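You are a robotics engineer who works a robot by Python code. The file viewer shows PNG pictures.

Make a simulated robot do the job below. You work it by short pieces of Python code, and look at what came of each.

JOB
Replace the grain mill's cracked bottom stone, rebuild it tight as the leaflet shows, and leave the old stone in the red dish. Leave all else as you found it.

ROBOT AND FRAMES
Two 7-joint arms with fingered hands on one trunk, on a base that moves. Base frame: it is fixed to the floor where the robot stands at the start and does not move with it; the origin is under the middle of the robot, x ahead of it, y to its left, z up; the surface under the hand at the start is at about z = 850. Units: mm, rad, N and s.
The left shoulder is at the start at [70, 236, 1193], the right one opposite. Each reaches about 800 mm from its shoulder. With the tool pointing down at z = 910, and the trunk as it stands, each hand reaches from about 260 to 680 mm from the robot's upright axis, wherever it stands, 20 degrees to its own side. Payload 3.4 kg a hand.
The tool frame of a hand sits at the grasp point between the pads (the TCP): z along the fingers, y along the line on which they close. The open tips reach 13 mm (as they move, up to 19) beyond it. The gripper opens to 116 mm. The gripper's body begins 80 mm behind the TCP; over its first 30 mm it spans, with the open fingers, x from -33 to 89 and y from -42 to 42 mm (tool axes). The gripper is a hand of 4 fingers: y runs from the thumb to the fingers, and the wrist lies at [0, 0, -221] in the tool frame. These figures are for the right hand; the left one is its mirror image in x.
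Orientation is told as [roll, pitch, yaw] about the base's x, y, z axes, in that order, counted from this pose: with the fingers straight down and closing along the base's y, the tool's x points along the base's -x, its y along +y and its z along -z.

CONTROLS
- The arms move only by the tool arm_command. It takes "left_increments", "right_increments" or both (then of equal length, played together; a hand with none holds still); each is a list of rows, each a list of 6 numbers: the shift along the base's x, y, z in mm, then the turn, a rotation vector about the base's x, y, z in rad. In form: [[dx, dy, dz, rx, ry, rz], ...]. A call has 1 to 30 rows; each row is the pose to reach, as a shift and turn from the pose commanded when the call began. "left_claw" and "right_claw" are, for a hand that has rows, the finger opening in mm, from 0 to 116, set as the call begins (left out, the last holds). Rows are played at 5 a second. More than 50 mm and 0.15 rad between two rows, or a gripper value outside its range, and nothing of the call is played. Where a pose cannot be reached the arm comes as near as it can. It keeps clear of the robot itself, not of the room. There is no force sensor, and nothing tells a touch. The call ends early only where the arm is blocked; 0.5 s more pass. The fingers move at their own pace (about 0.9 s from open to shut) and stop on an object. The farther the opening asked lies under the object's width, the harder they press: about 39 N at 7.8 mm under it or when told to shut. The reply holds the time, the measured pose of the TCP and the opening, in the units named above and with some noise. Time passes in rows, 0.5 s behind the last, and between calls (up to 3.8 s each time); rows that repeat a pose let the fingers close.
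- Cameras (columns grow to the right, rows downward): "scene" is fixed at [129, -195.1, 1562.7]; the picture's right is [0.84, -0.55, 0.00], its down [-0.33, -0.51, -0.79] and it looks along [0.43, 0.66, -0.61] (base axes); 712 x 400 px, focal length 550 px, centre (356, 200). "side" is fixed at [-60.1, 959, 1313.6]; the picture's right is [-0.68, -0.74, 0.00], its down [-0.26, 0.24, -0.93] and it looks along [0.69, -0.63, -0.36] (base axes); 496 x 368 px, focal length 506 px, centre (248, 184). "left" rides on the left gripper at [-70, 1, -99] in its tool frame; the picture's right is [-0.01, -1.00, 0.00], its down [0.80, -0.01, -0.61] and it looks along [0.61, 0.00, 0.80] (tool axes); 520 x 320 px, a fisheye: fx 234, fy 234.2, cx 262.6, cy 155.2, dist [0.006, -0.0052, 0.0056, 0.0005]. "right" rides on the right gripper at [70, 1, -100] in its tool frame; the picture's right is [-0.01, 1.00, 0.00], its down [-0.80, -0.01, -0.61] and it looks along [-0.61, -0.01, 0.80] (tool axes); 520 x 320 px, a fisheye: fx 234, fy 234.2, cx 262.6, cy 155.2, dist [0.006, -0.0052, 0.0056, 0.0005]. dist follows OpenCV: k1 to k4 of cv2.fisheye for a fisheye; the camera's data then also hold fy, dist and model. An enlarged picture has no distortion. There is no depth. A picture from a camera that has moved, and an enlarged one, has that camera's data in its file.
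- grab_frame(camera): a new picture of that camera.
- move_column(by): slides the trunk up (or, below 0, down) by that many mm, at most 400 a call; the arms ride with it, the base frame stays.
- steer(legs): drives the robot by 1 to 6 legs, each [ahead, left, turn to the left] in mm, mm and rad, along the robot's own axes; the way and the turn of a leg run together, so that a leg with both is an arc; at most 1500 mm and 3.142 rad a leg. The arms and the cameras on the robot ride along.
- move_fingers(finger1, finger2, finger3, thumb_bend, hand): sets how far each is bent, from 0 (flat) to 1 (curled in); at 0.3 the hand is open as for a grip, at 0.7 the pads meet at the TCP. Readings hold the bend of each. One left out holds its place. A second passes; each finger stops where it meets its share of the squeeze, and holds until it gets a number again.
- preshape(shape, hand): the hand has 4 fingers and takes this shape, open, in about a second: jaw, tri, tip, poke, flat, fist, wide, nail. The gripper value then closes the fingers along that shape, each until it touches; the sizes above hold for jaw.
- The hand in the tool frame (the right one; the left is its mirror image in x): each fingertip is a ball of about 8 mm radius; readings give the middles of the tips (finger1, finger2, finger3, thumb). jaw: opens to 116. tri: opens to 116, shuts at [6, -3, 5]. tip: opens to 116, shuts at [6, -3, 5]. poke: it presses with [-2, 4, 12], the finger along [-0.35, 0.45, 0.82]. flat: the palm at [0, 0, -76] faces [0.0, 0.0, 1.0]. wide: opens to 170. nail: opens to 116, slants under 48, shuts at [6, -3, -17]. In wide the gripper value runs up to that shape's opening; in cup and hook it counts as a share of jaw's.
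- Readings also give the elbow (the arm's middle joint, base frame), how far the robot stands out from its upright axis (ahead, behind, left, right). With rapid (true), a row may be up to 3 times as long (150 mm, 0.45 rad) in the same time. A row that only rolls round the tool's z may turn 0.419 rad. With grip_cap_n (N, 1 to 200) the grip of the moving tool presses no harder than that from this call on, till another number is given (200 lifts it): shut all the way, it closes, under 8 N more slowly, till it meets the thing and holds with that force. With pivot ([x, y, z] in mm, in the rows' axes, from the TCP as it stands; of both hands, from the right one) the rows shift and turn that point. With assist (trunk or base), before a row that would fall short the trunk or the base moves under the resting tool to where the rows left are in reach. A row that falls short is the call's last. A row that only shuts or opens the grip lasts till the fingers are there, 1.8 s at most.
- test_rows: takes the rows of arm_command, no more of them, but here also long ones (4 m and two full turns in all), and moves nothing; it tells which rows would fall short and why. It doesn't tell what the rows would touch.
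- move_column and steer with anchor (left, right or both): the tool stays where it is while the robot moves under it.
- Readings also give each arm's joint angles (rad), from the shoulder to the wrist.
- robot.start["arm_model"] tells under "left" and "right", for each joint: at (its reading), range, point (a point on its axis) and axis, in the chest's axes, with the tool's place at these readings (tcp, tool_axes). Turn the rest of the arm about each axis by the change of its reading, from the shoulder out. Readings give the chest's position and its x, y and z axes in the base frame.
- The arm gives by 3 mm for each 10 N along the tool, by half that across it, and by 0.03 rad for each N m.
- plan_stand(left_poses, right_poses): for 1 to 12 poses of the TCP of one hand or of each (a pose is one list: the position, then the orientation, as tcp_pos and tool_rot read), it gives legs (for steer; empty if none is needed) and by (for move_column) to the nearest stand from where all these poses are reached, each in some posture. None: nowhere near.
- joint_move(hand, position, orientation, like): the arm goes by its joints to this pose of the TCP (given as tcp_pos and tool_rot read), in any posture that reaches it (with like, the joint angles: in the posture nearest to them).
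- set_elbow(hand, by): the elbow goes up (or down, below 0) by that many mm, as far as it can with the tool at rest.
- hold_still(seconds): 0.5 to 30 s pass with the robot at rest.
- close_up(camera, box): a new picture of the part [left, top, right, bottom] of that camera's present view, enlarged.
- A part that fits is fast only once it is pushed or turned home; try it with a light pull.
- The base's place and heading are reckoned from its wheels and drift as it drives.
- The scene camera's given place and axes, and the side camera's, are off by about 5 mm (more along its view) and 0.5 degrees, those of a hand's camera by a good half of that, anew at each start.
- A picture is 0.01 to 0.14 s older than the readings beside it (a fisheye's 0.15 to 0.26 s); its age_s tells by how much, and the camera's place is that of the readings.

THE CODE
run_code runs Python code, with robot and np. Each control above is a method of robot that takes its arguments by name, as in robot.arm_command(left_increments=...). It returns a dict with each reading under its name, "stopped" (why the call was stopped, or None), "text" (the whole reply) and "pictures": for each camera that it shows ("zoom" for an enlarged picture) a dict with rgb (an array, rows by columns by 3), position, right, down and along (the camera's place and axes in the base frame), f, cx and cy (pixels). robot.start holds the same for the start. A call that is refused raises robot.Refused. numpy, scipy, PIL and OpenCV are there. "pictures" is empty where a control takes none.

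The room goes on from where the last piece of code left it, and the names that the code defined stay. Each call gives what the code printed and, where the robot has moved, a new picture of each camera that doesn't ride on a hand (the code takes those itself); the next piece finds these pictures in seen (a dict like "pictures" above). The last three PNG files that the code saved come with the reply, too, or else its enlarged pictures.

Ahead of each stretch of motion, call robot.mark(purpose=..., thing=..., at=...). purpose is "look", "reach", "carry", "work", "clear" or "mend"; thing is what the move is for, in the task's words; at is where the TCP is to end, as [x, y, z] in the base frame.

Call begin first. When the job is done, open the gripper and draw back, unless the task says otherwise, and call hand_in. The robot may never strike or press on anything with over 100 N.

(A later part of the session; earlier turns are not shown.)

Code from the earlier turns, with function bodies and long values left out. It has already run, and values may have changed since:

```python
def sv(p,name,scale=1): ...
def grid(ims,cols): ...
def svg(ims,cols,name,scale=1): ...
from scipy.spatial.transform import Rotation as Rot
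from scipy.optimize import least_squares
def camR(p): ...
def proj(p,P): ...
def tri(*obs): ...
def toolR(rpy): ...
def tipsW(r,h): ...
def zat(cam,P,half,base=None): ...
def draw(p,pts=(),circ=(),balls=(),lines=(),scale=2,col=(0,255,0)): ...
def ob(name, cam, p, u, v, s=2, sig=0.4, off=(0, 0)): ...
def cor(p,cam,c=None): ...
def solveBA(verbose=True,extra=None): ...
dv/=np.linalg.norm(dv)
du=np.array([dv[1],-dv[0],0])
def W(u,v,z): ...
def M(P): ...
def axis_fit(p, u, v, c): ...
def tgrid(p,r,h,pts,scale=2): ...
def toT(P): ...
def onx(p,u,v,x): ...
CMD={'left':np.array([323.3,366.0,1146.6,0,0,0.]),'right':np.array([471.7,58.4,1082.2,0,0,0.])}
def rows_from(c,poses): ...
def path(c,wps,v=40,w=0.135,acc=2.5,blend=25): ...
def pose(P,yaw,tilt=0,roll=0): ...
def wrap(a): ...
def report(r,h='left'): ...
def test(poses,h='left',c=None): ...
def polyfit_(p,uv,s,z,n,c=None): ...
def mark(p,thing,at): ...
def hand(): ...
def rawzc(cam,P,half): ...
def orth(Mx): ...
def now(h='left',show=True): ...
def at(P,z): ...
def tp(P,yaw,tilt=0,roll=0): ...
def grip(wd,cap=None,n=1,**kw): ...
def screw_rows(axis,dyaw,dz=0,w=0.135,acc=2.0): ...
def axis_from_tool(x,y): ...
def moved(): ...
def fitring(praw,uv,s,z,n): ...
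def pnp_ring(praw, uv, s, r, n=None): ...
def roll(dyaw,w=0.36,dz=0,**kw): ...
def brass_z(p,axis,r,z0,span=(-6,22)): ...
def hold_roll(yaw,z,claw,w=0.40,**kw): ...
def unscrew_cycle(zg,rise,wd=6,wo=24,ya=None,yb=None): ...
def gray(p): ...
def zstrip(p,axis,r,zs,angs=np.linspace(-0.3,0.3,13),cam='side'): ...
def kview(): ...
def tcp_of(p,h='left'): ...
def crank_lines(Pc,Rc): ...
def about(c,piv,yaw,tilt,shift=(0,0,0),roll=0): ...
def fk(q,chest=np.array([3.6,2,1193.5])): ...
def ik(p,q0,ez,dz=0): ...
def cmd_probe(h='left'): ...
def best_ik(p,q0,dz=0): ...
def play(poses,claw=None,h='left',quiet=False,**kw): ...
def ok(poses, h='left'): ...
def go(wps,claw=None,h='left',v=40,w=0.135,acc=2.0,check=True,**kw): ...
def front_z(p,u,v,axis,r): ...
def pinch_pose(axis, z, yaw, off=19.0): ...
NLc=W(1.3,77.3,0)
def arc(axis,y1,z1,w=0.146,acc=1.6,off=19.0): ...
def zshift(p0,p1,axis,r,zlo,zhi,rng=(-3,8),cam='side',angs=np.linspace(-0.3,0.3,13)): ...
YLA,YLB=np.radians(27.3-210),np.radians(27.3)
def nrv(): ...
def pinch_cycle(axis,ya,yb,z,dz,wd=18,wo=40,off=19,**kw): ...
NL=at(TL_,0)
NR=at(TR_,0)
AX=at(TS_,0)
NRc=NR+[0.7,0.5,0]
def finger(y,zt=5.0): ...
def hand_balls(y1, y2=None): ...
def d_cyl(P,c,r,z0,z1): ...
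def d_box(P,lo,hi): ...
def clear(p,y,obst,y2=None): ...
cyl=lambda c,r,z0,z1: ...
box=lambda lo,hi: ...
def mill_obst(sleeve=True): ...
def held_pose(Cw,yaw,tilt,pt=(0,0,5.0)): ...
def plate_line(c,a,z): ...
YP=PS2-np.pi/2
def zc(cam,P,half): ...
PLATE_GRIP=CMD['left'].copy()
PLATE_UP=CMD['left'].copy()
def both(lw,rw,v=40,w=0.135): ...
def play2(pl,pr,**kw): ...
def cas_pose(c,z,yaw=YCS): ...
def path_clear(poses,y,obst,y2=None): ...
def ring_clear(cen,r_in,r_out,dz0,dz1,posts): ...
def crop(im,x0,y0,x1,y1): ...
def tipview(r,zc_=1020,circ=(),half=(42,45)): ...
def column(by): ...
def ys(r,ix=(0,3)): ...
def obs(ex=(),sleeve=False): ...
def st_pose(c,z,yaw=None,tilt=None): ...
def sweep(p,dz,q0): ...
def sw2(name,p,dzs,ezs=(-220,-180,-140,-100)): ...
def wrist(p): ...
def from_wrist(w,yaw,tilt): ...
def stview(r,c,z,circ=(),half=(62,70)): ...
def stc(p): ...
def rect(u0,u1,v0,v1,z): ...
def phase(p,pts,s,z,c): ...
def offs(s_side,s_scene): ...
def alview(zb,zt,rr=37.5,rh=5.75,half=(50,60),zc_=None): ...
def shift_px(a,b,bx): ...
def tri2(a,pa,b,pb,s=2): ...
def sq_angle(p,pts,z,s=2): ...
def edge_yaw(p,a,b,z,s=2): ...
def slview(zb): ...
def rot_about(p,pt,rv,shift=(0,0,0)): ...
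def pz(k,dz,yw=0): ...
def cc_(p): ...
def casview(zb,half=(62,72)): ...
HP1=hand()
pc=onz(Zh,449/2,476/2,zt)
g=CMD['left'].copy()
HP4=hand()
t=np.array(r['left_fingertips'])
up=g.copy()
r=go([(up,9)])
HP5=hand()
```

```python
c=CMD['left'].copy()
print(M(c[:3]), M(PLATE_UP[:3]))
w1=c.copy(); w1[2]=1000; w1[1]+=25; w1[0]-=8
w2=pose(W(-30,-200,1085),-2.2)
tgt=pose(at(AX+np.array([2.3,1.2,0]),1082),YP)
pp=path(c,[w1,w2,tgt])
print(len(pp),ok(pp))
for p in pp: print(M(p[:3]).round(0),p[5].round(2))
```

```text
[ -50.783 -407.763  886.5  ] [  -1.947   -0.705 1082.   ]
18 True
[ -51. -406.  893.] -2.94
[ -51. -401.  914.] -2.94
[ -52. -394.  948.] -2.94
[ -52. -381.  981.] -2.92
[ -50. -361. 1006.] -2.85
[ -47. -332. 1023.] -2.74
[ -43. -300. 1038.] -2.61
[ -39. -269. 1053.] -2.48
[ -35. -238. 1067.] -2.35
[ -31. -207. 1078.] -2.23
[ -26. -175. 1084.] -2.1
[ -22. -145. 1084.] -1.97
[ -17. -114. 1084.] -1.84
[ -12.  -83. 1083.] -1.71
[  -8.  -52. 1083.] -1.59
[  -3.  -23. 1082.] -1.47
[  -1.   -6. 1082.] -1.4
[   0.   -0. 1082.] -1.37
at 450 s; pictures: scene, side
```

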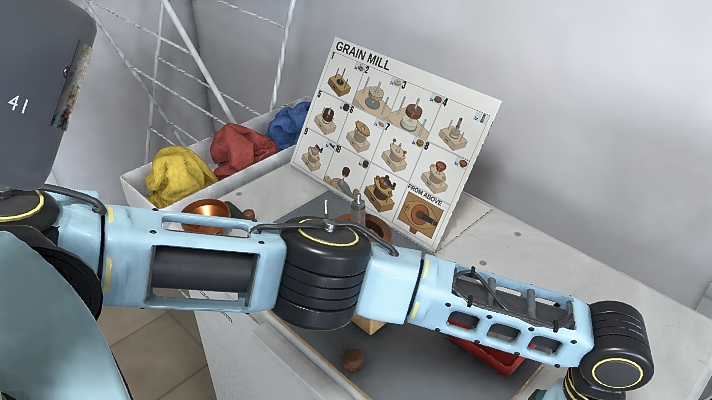

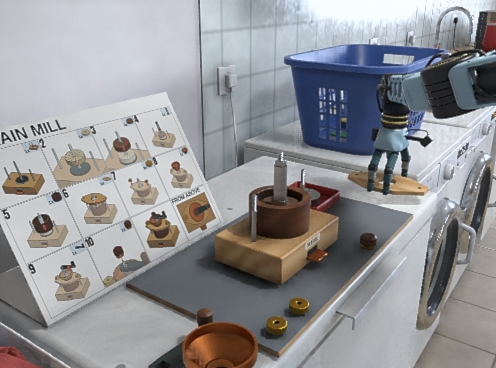

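```python
end=pose(at(AX+np.array([2.3,1.2,0]),1018),YP)
mark('carry','cover plate',at(AX,983))
r=go([w1,w2,tgt,(tgt,10),(end,20)])
P,Rt=now()
a=zc('side',at(AX,1005),60); b=zc('scene',at(AX,1005),70)
h=hand()
sv(a,'a.png',2); sv(b,'b.png',2); sv(h,'c.png',2)
print(shift_px(HP5,h,[150,100,370,300]))
```

```text
t 455.2 M [  -2.5   -1.  1017.7] yaw -1.375 err [-2.6 -1.2 -0.3] [ 0.004 -0.002 -0.002] w 99.7 stop None
   j [1.201, 1.075, -1.141, 1.552, 1.389, -1.662, 0.623] tips [[-18.7, 59.1, 4.5], [19.6, 59.1, 4.9], [19.0, -58.7, 4.4], [-19.0, -58.5, 3.5]]
now M [  -2.1    0.9 1016.7] err [-2.6  0.7 -1.3] [ 0.005 -0.003 -0.004]
(-0.75, -0.75, 0.35)
at 455 s; pictures: scene, side, a.png, b.png, c.png
```

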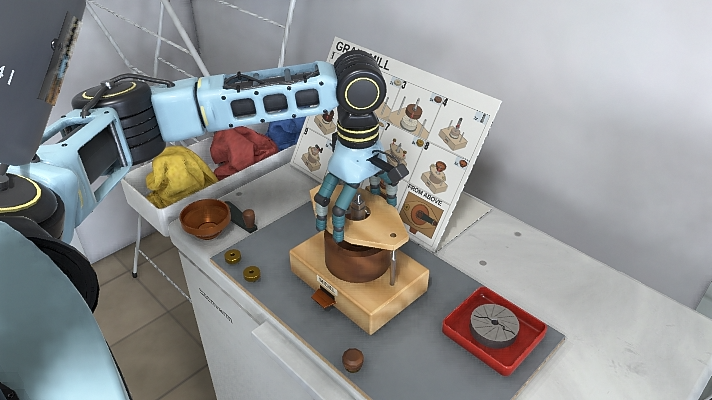

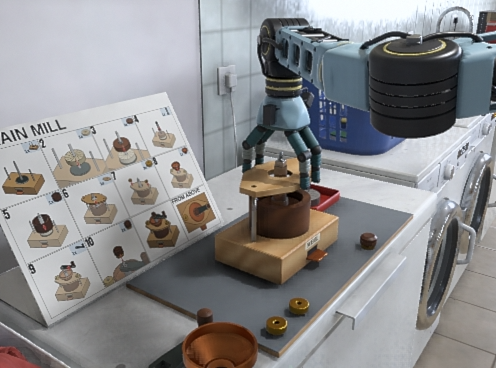

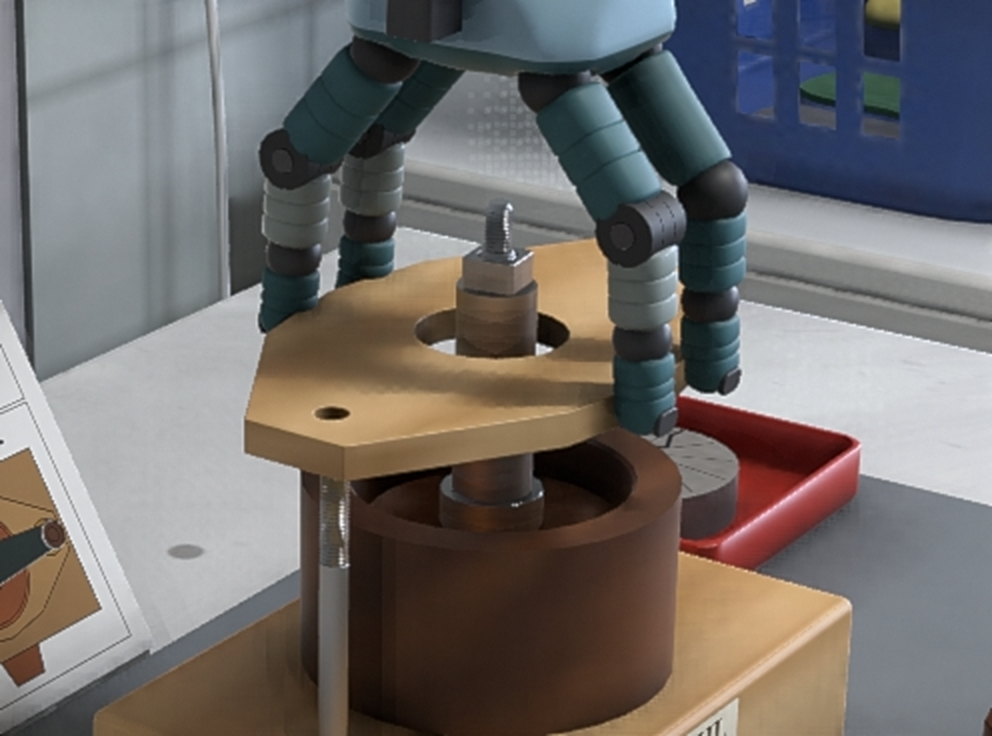

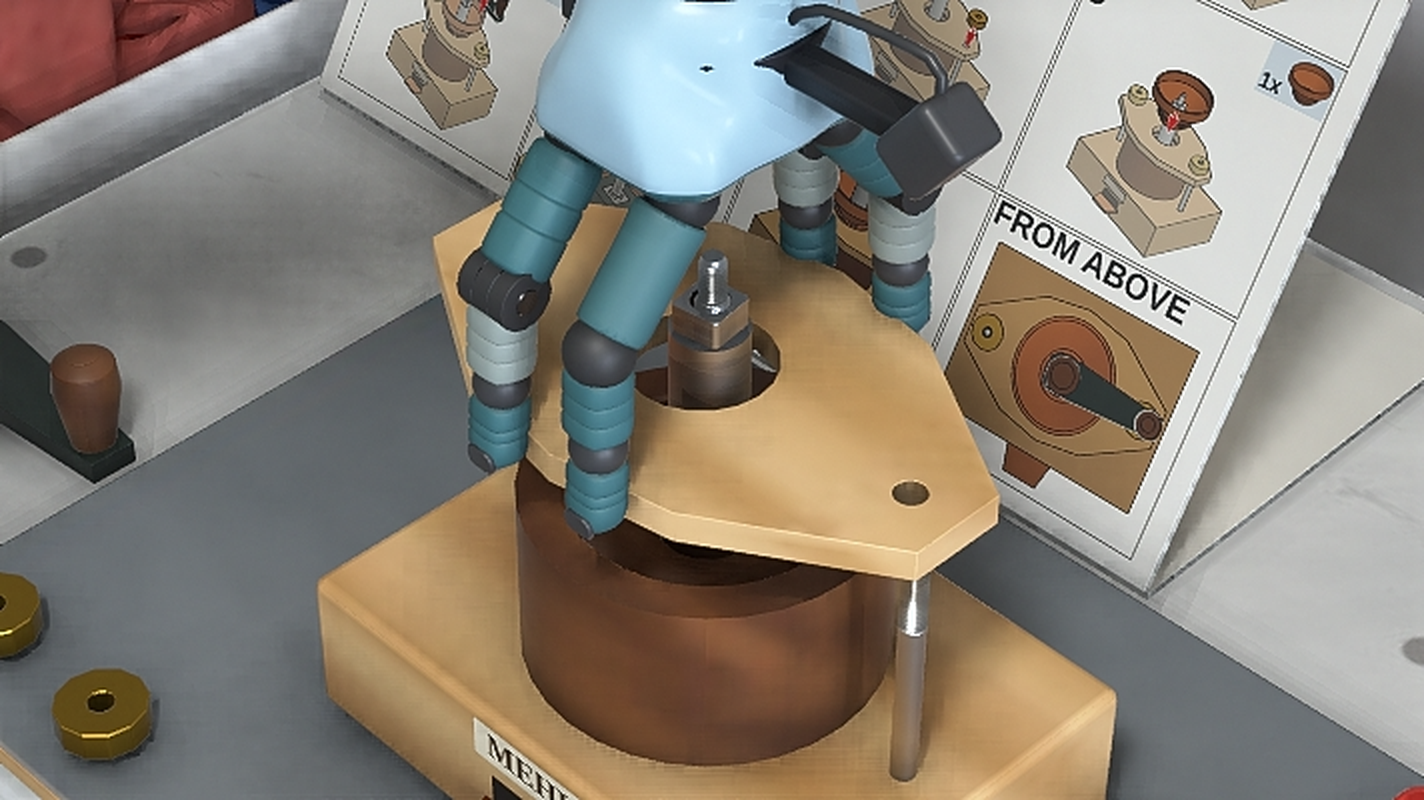

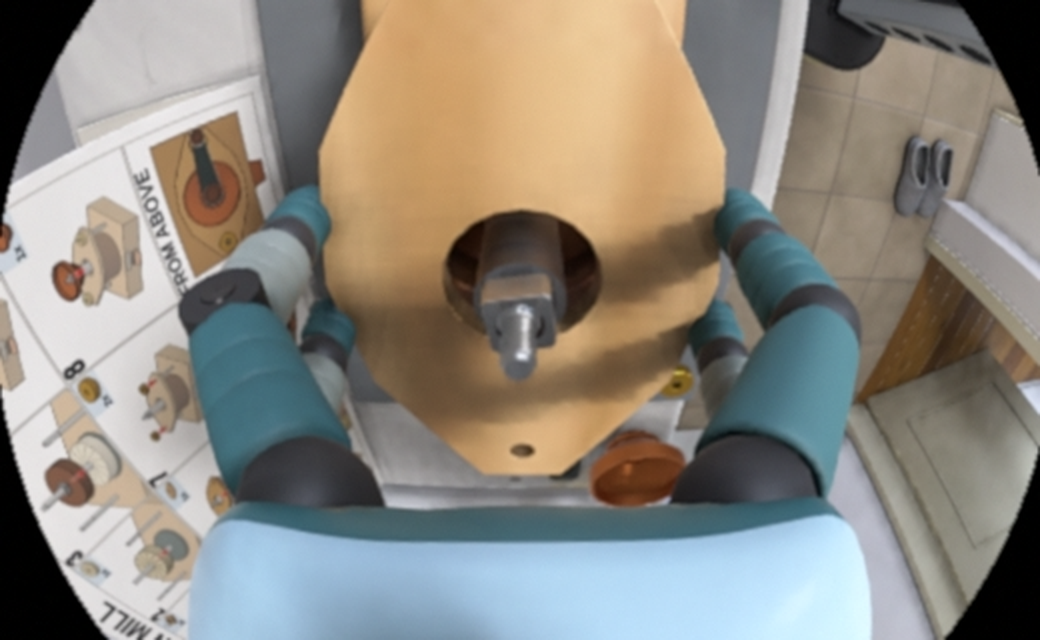

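```python
zt=1017
aL=zc('side',at(NL,1000),28); bR=zc('scene',at(NR,1000),35)
aC=zc('side',at(AX,1020),30); bC=zc('scene',at(AX,1020),35)
def ov(p,c,sc=2):
    return draw(p,circ=[(at(c,zt),5),(at(c,975),4),(at(c,1000),4)],lines=[[at(c,960),at(c,1025)]],scale=sc)
sv({'rgb':ov(aL,NL)},'a.png'); sv({'rgb':ov(bR,NR)},'b.png')
i1=draw(aC,circ=[(at(AX,zt),22),(at(AX,1030.2),11.5)],scale=2); i2=draw(bC,circ=[(at(AX,zt),22),(at(AX,1030.2),11.5)],scale=2)
print(i1.shape,i2.shape)
i2=i2[:736,200:1192]
svg([i1,i2],2,'c.png')
```

```text
(736, 992, 3) (800, 1424, 3)
at 455 s; pictures: a.png, b.png, c.png
```

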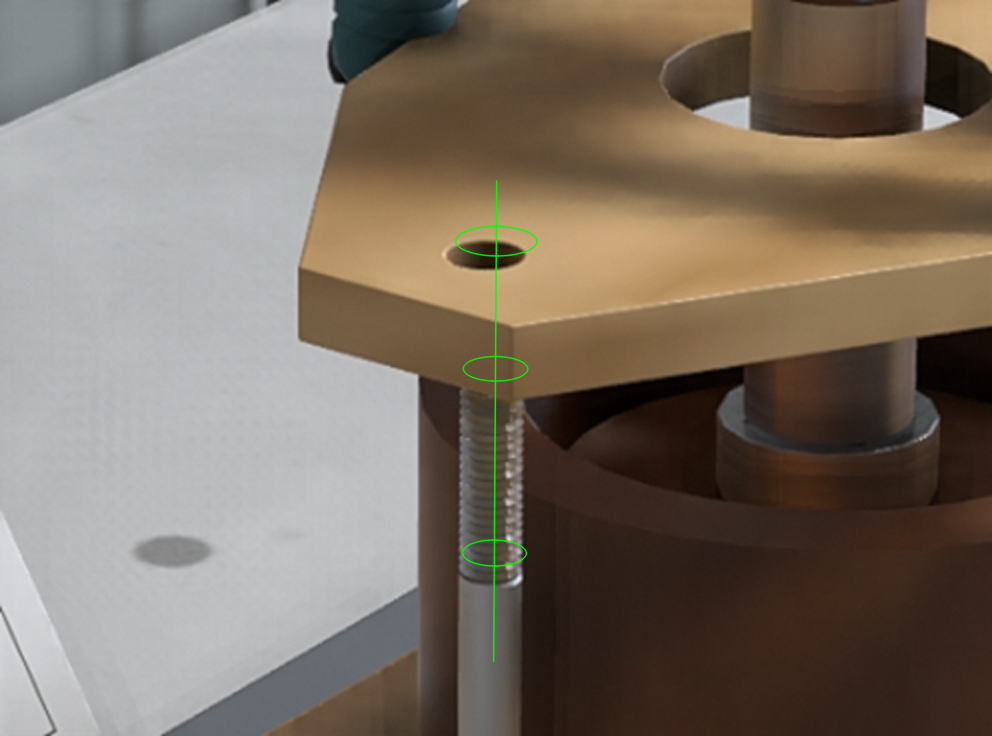

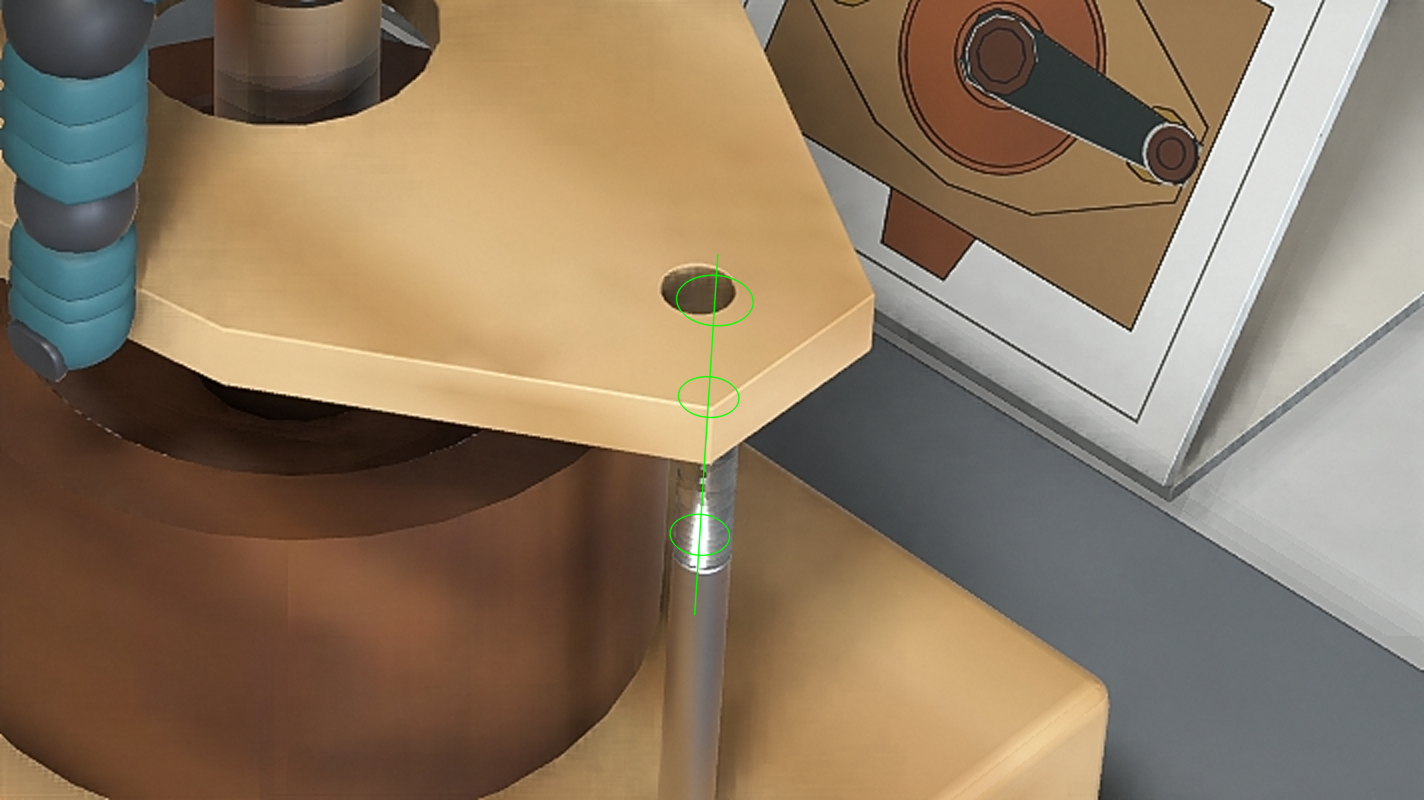

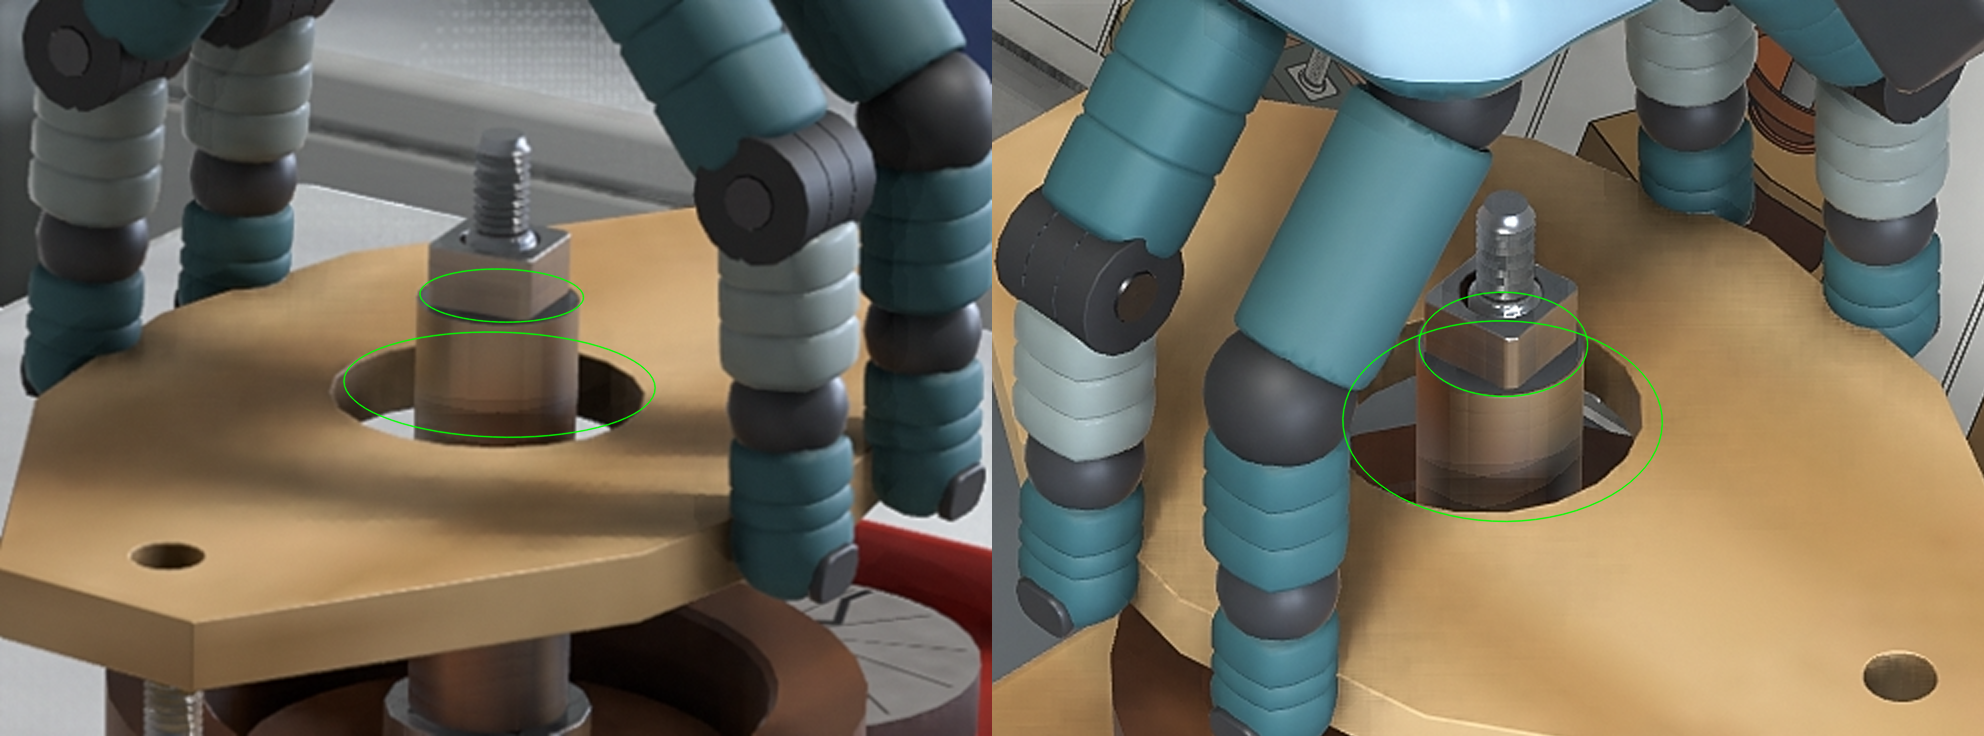

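```python
print(offs(-1.3,-2.8), offs(-0.9,-2.5))
def plate_fit(mL,mR,mCs,mCc,pics,bias=(-3.5,2,-3.5,0)):
    aL,bR,aC,bC=pics
    def res(x):
        d=x[0]*du+x[1]*dv; Rz=Rot.from_rotvec([0,0,x[3]])
        def tr(c): return at(AX+Rz.apply(c-AX)+d,x[2])
        o=[]
        o+=list((proj(aL,tr(NL))[0]*2-0.5+[bias[0],0])-mL)
        o+=list((proj(bR,tr(NR))[0]*2-0.5+[bias[1],0])-mR)
        if mCs is not None: o+=list((proj(aC,tr(AX))[0]*2-0.5+[bias[2],0])-mCs)
        if mCc is not None: o+=list((proj(bC,tr(AX))[0]*2-0.5+[bias[3],0])-mCc)
        return np.array(o)
    f=least_squares(res,[0,0,1017,0]); print('du,dv,z,yaw',f.x.round(3),'res',f.fun.round(1)); return f.x
pc_s=proj(aC,at(AX,zt))[0]*2-0.5; pc_c=proj(bC,at(AX,zt))[0]*2-0.5
x=plate_fit([485.5,254.5],[698,289.5],pc_s+[-12.5,10],pc_c+[-21,-10],(aL,bR,aC,bC))
```

```text
[-0.69  3.25] [-0.805  2.716]
du,dv,z,yaw [  -0.577    3.5   1016.689    0.011] res [-0.1 -0.7 -0.5 -1.1 -0.7 -0.3 -0.   2.3]
at 455 s; pictures: none, as the robot has not moved
```

```python
c=CMD['left'].copy(); c[:3]+=0.6*du-3.3*dv; c[2]-=4; c[5]-=0.010
r=go([(c,3)])
zt=1012.7
aL=zc('side',at(NL,1000),28); bR=zc('scene',at(NR,1000),35)
aC=zc('side',at(AX,1020),30); bC=zc('scene',at(AX,1020),35)
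sv({'rgb':ov(aL,NL)},'a.png'); sv({'rgb':ov(bR,NR)},'b.png')
i1=draw(aC,circ=[(at(AX,zt),22),(at(AX,1030.2),11.5)],scale=2); i2=draw(bC,circ=[(at(AX,zt),22),(at(AX,1030.2),11.5)],scale=2)
i2=i2[:736,200:1192]
svg([i1,i2],2,'c.png')
```

```text
t 456.7 M [  -1.    -4.9 1013.9] yaw -1.385 err [-1.6 -1.6 -0.1] [ 0.005 -0.003 -0.   ] w 99.7 stop None
   j [1.197, 1.063, -1.145, 1.546, 1.384, -1.658, 0.62] tips [[-18.7, 59.1, 4.5], [19.6, 59.1, 4.9], [19.0, -58.7, 4.4], [-19.0, -58.5, 3.5]]
at 457 s; pictures: scene, side, a.png, b.png, c.png
```

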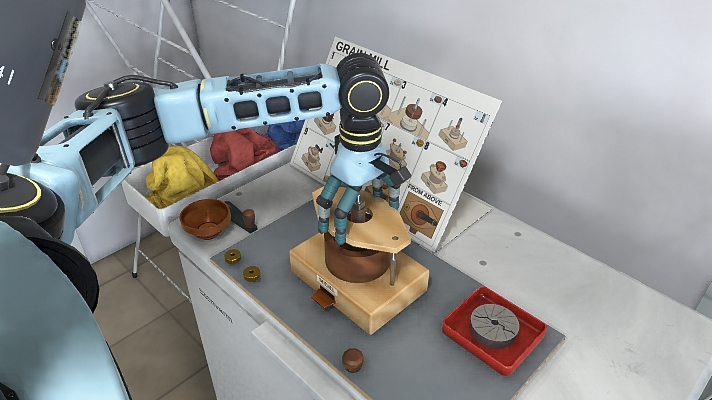

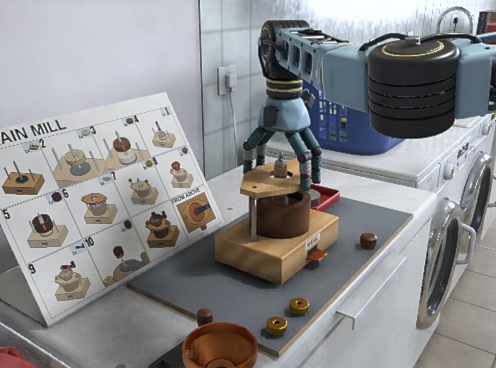

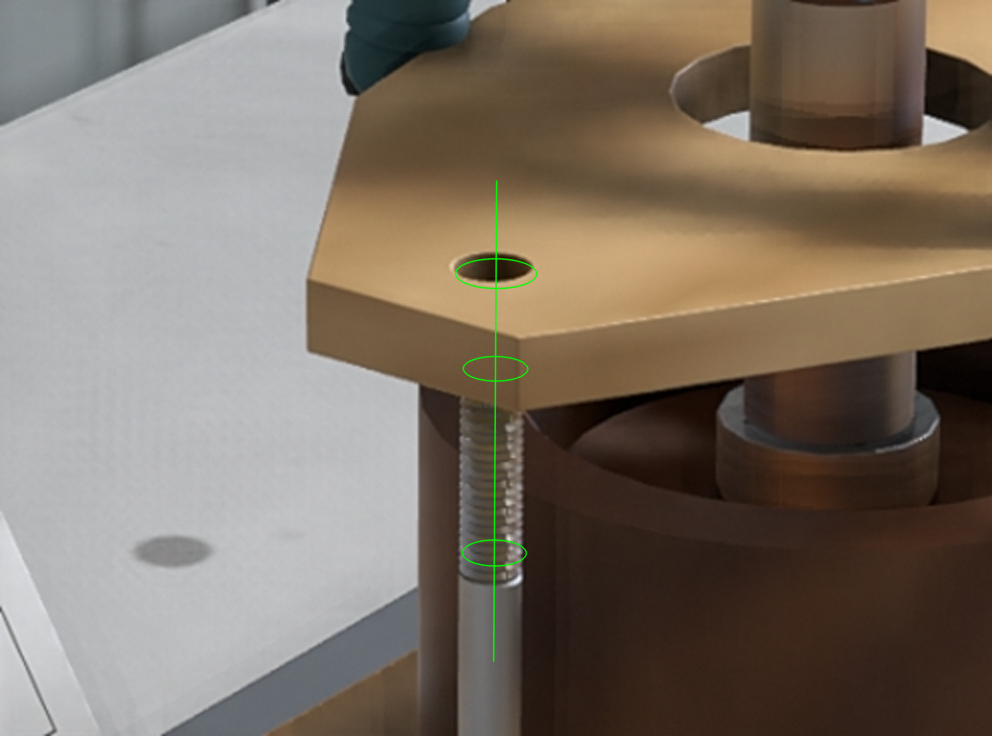

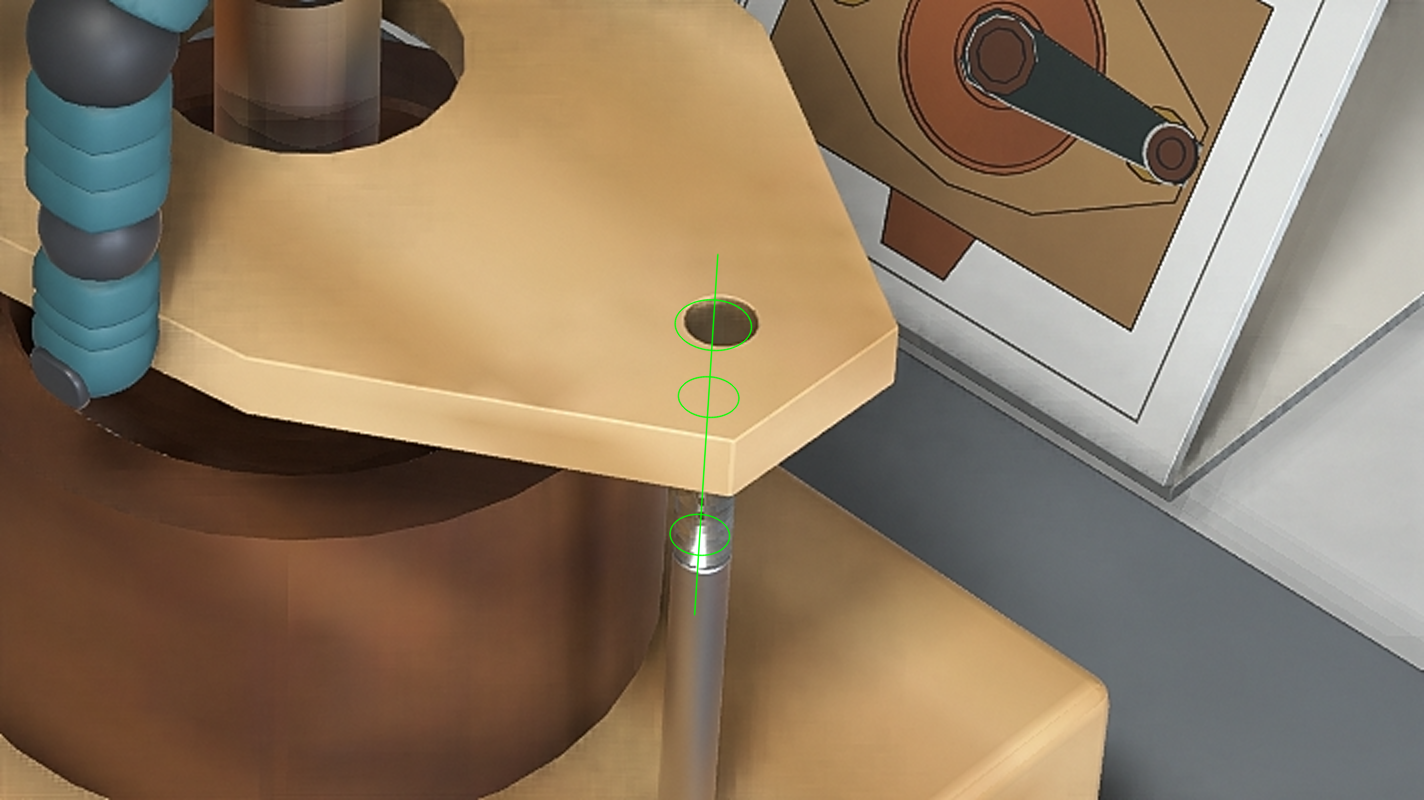

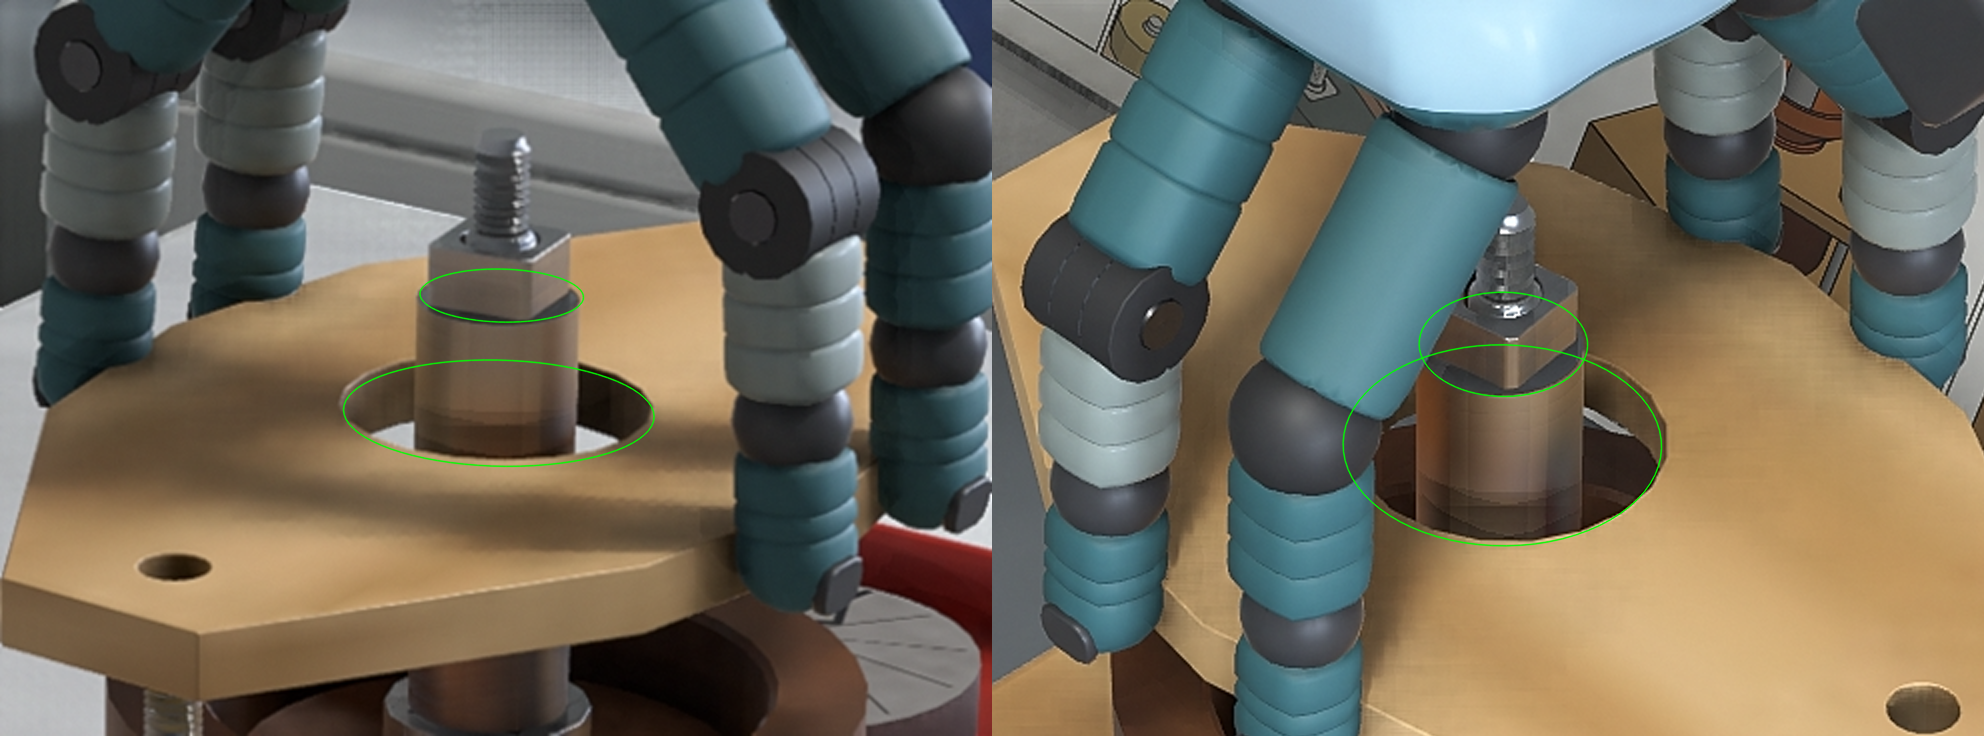

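```python
pc_s=proj(aC,at(AX,zt))[0]*2-0.5; pc_c=proj(bC,at(AX,zt))[0]*2-0.5
x=plate_fit([493,267],[721,321],pc_s+[-3,-6],pc_c+[4,-5],(aL,bR,aC,bC))
```

```text
du,dv,z,yaw [   0.349   -0.466 1013.4      0.002] res [ 0.2 -0.6 -0.6 -0.7 -0.7 -0.   0.2  1.4]
at 457 s; pictures: none, as the robot has not moved
```

```python
r=column(-14)
zt=999.4
aL=zc('side',at(NL,1000),28); bR=zc('scene',at(NR,1000),35)
sv({'rgb':ov(aL,NL)},'a.png'); sv({'rgb':ov(bR,NR)},'b.png')
```

```text
t 457.7 M [  -1.7   -5.  1000.2] yaw -1.385 err [-2.2 -1.9  0.2] [ 0.005 -0.003 -0.   ] w 99.7 stop None
   j [1.192, 1.065, -1.141, 1.548, 1.382, -1.656, 0.62] tips [[-18.7, 59.1, 4.5], [19.6, 59.1, 4.9], [19.0, -58.7, 4.4], [-19.0, -58.5, 3.5]]
   chest [3.3, -0.7, 1247.5] travel [-754.0, 186.0]
at 458 s; pictures: scene, side, a.png, b.png
```

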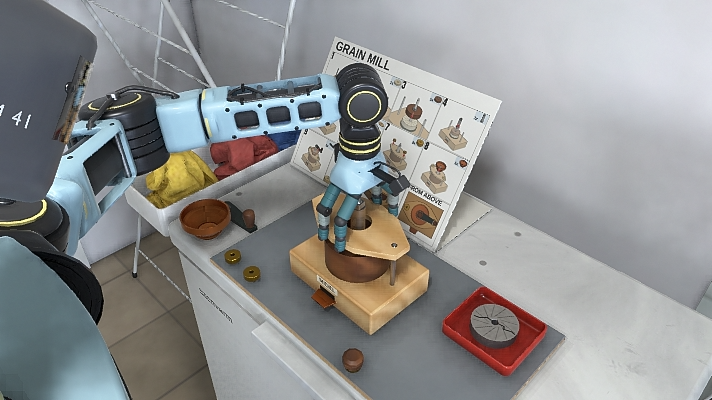

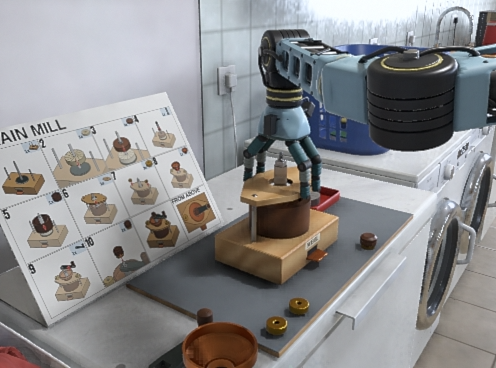

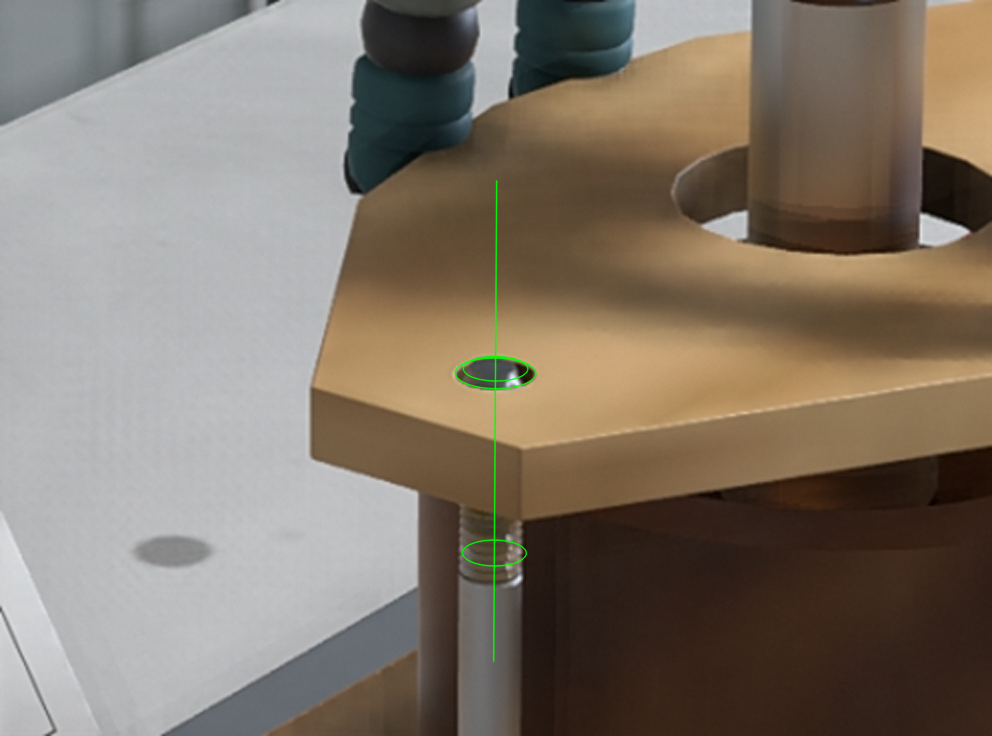

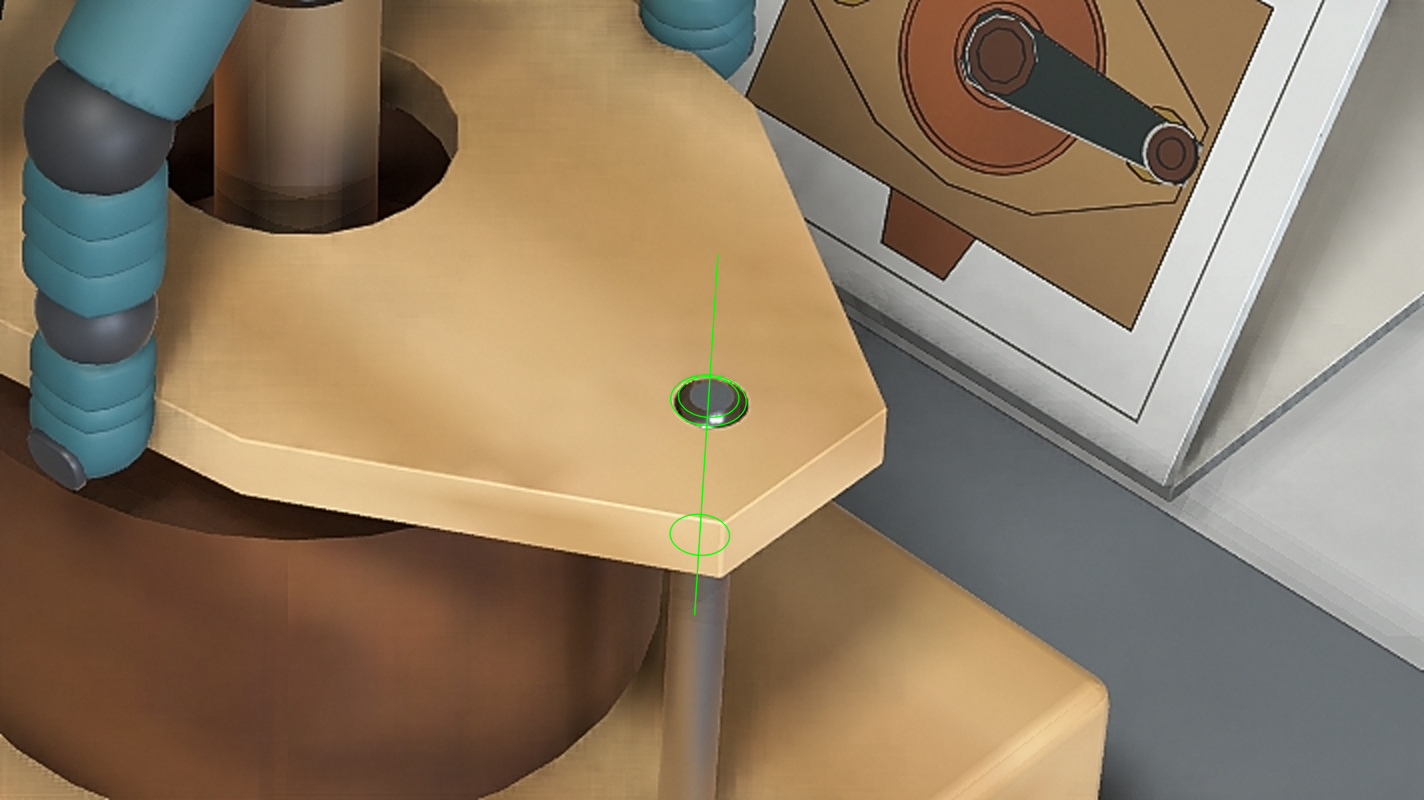

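```python
r=column(-17)
zt=981.7
aL=zc('side',at(NL,1000),28); bR=zc('scene',at(NR,1000),35)
sv({'rgb':ov(aL,NL)},'a.png'); sv({'rgb':ov(bR,NR)},'b.png'); sv(zc('side',at(AX,1010),60),'c.png',2)
```

```text
t 458.8 M [ -2.3  -4.9 983.2] yaw -1.385 err [-2.8 -1.9  0.2] [ 0.005 -0.003 -0.   ] w 99.7 stop None
   j [1.201, 1.065, -1.15, 1.548, 1.386, -1.656, 0.621] tips [[-18.7, 59.1, 4.5], [19.6, 59.1, 4.9], [19.0, -58.7, 4.4], [-19.0, -58.5, 3.5]]
   chest [2.2, -0.1, 1228.8] travel [-737.0, 203.0]
at 459 s; pictures: scene, side, a.png, b.png, c.png
```

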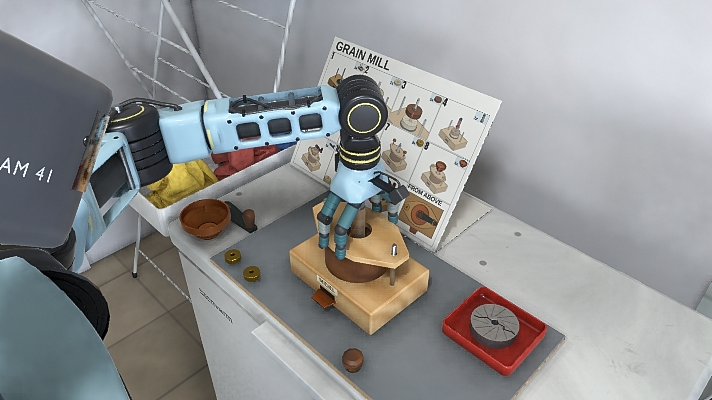

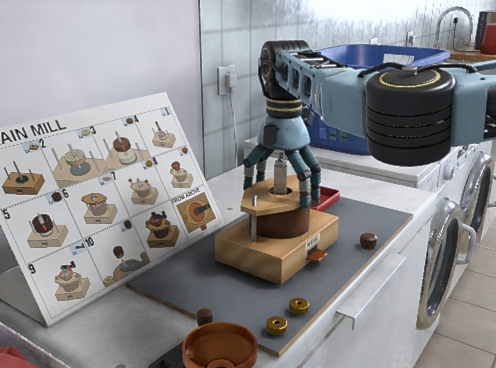

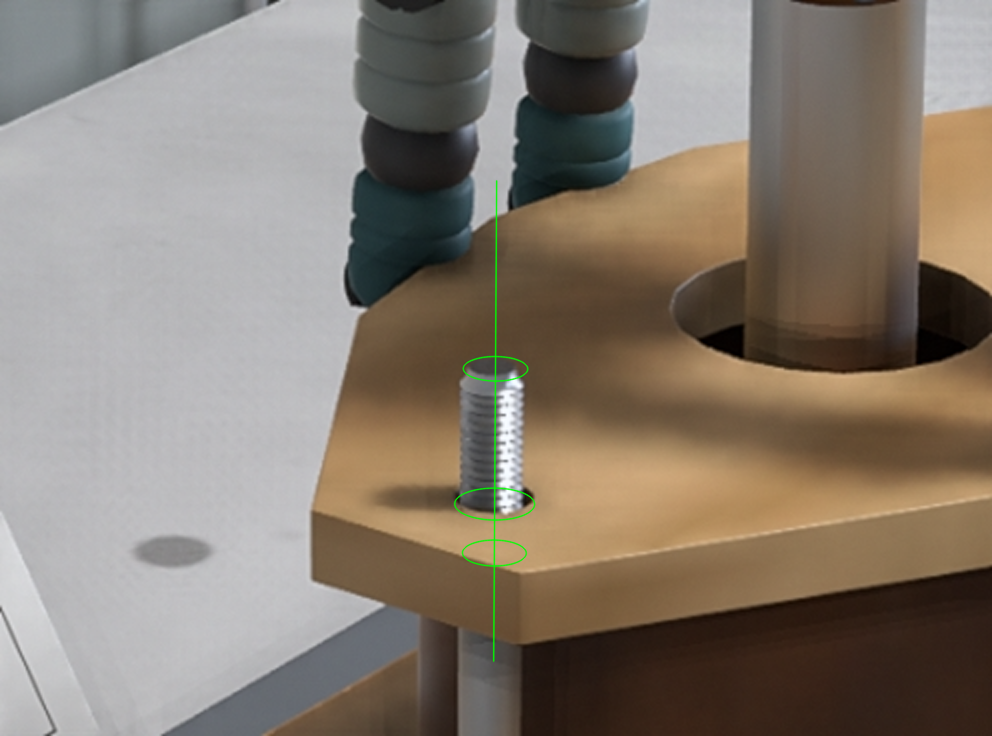

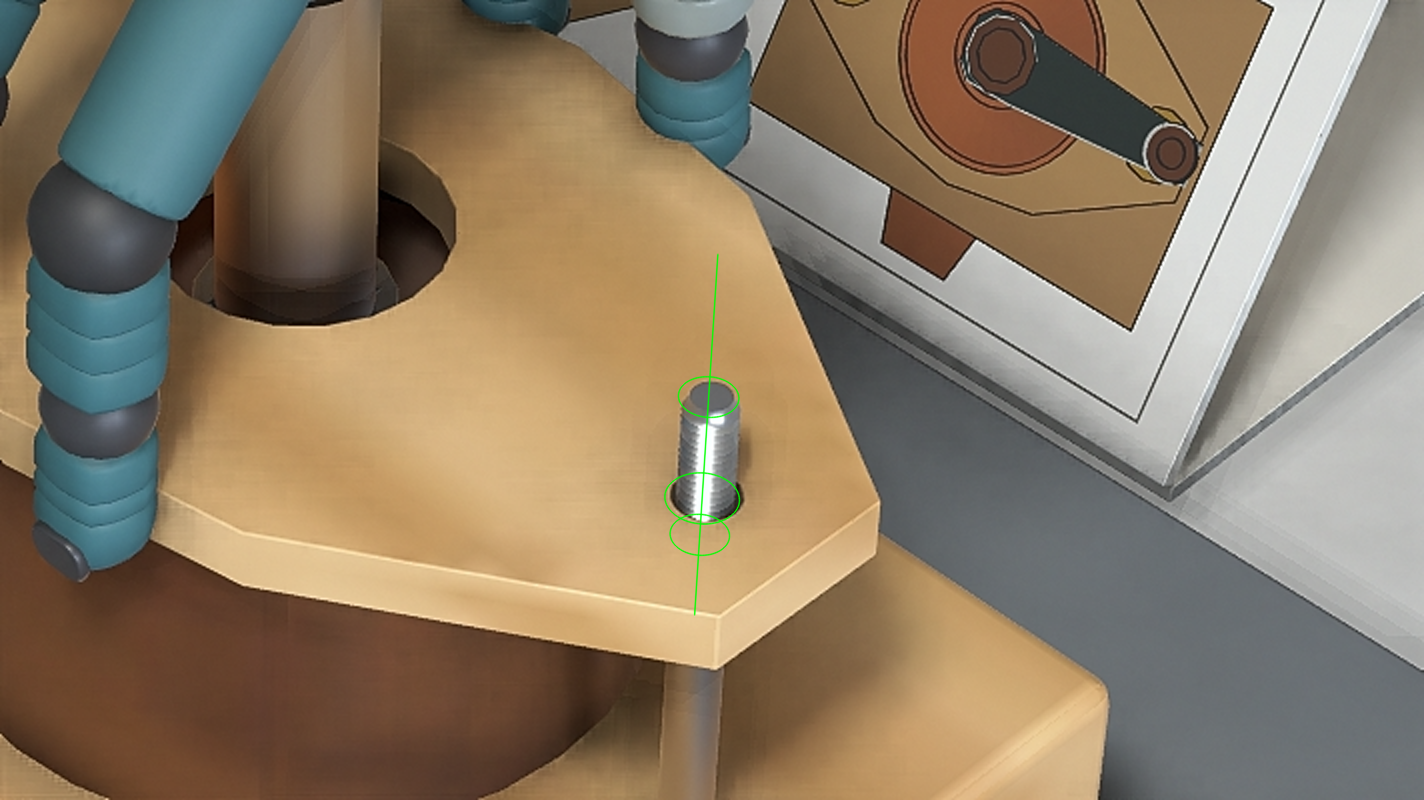

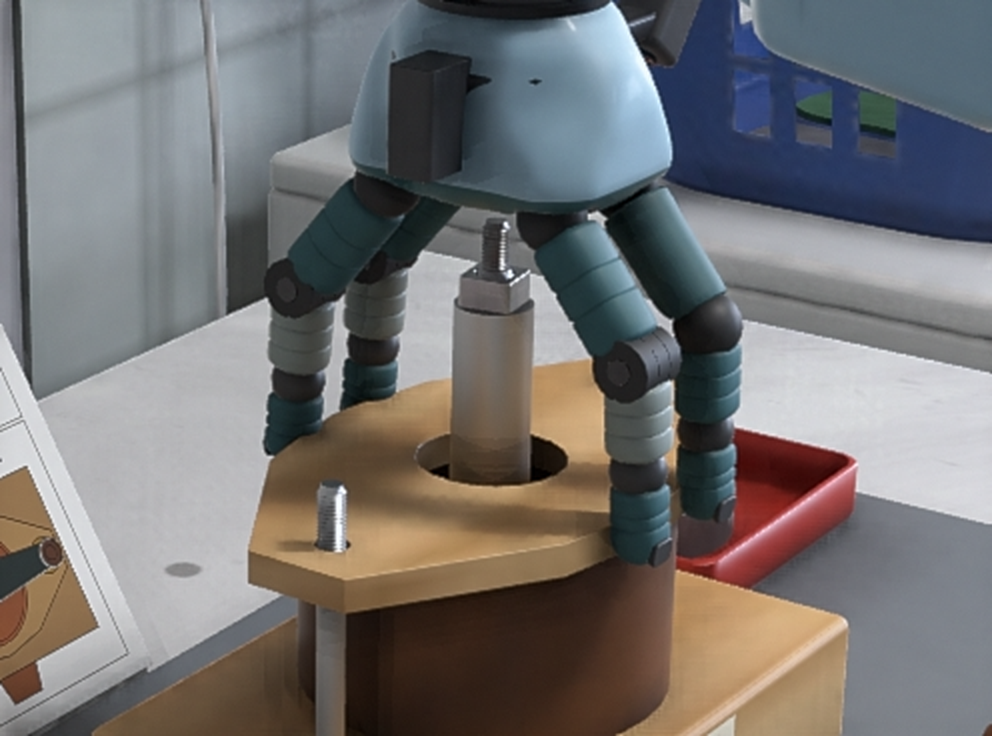

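```python
nL0=W(-122,138,874); nR0=W(-122,198,874)
ims=[]
ZS={}
for nm,P in (('L',nL0),('R',nR0)):
    for cam,half in (('side',20),('scene',20)):
        p=zc(cam,P,half); ZS[nm,cam]=p
        im=draw(p,circ=[(P,14.9),(P,4)],scale=2)
        if cam=='scene': im=im[32:768,216:1208]
        ims.append(im)
svg(ims,2,'a.png')
print(np.degrees(YLA),np.degrees(YLB),NLc,NRc,M(NLc),M(NRc))
```

```text
-182.7 27.3 [494.113 441.968   0.   ] [523.2 289.2   0. ] [ 1.3 77.3  0. ] [ -2.938 -78.154   0.   ]
at 459 s; pictures: a.png
```

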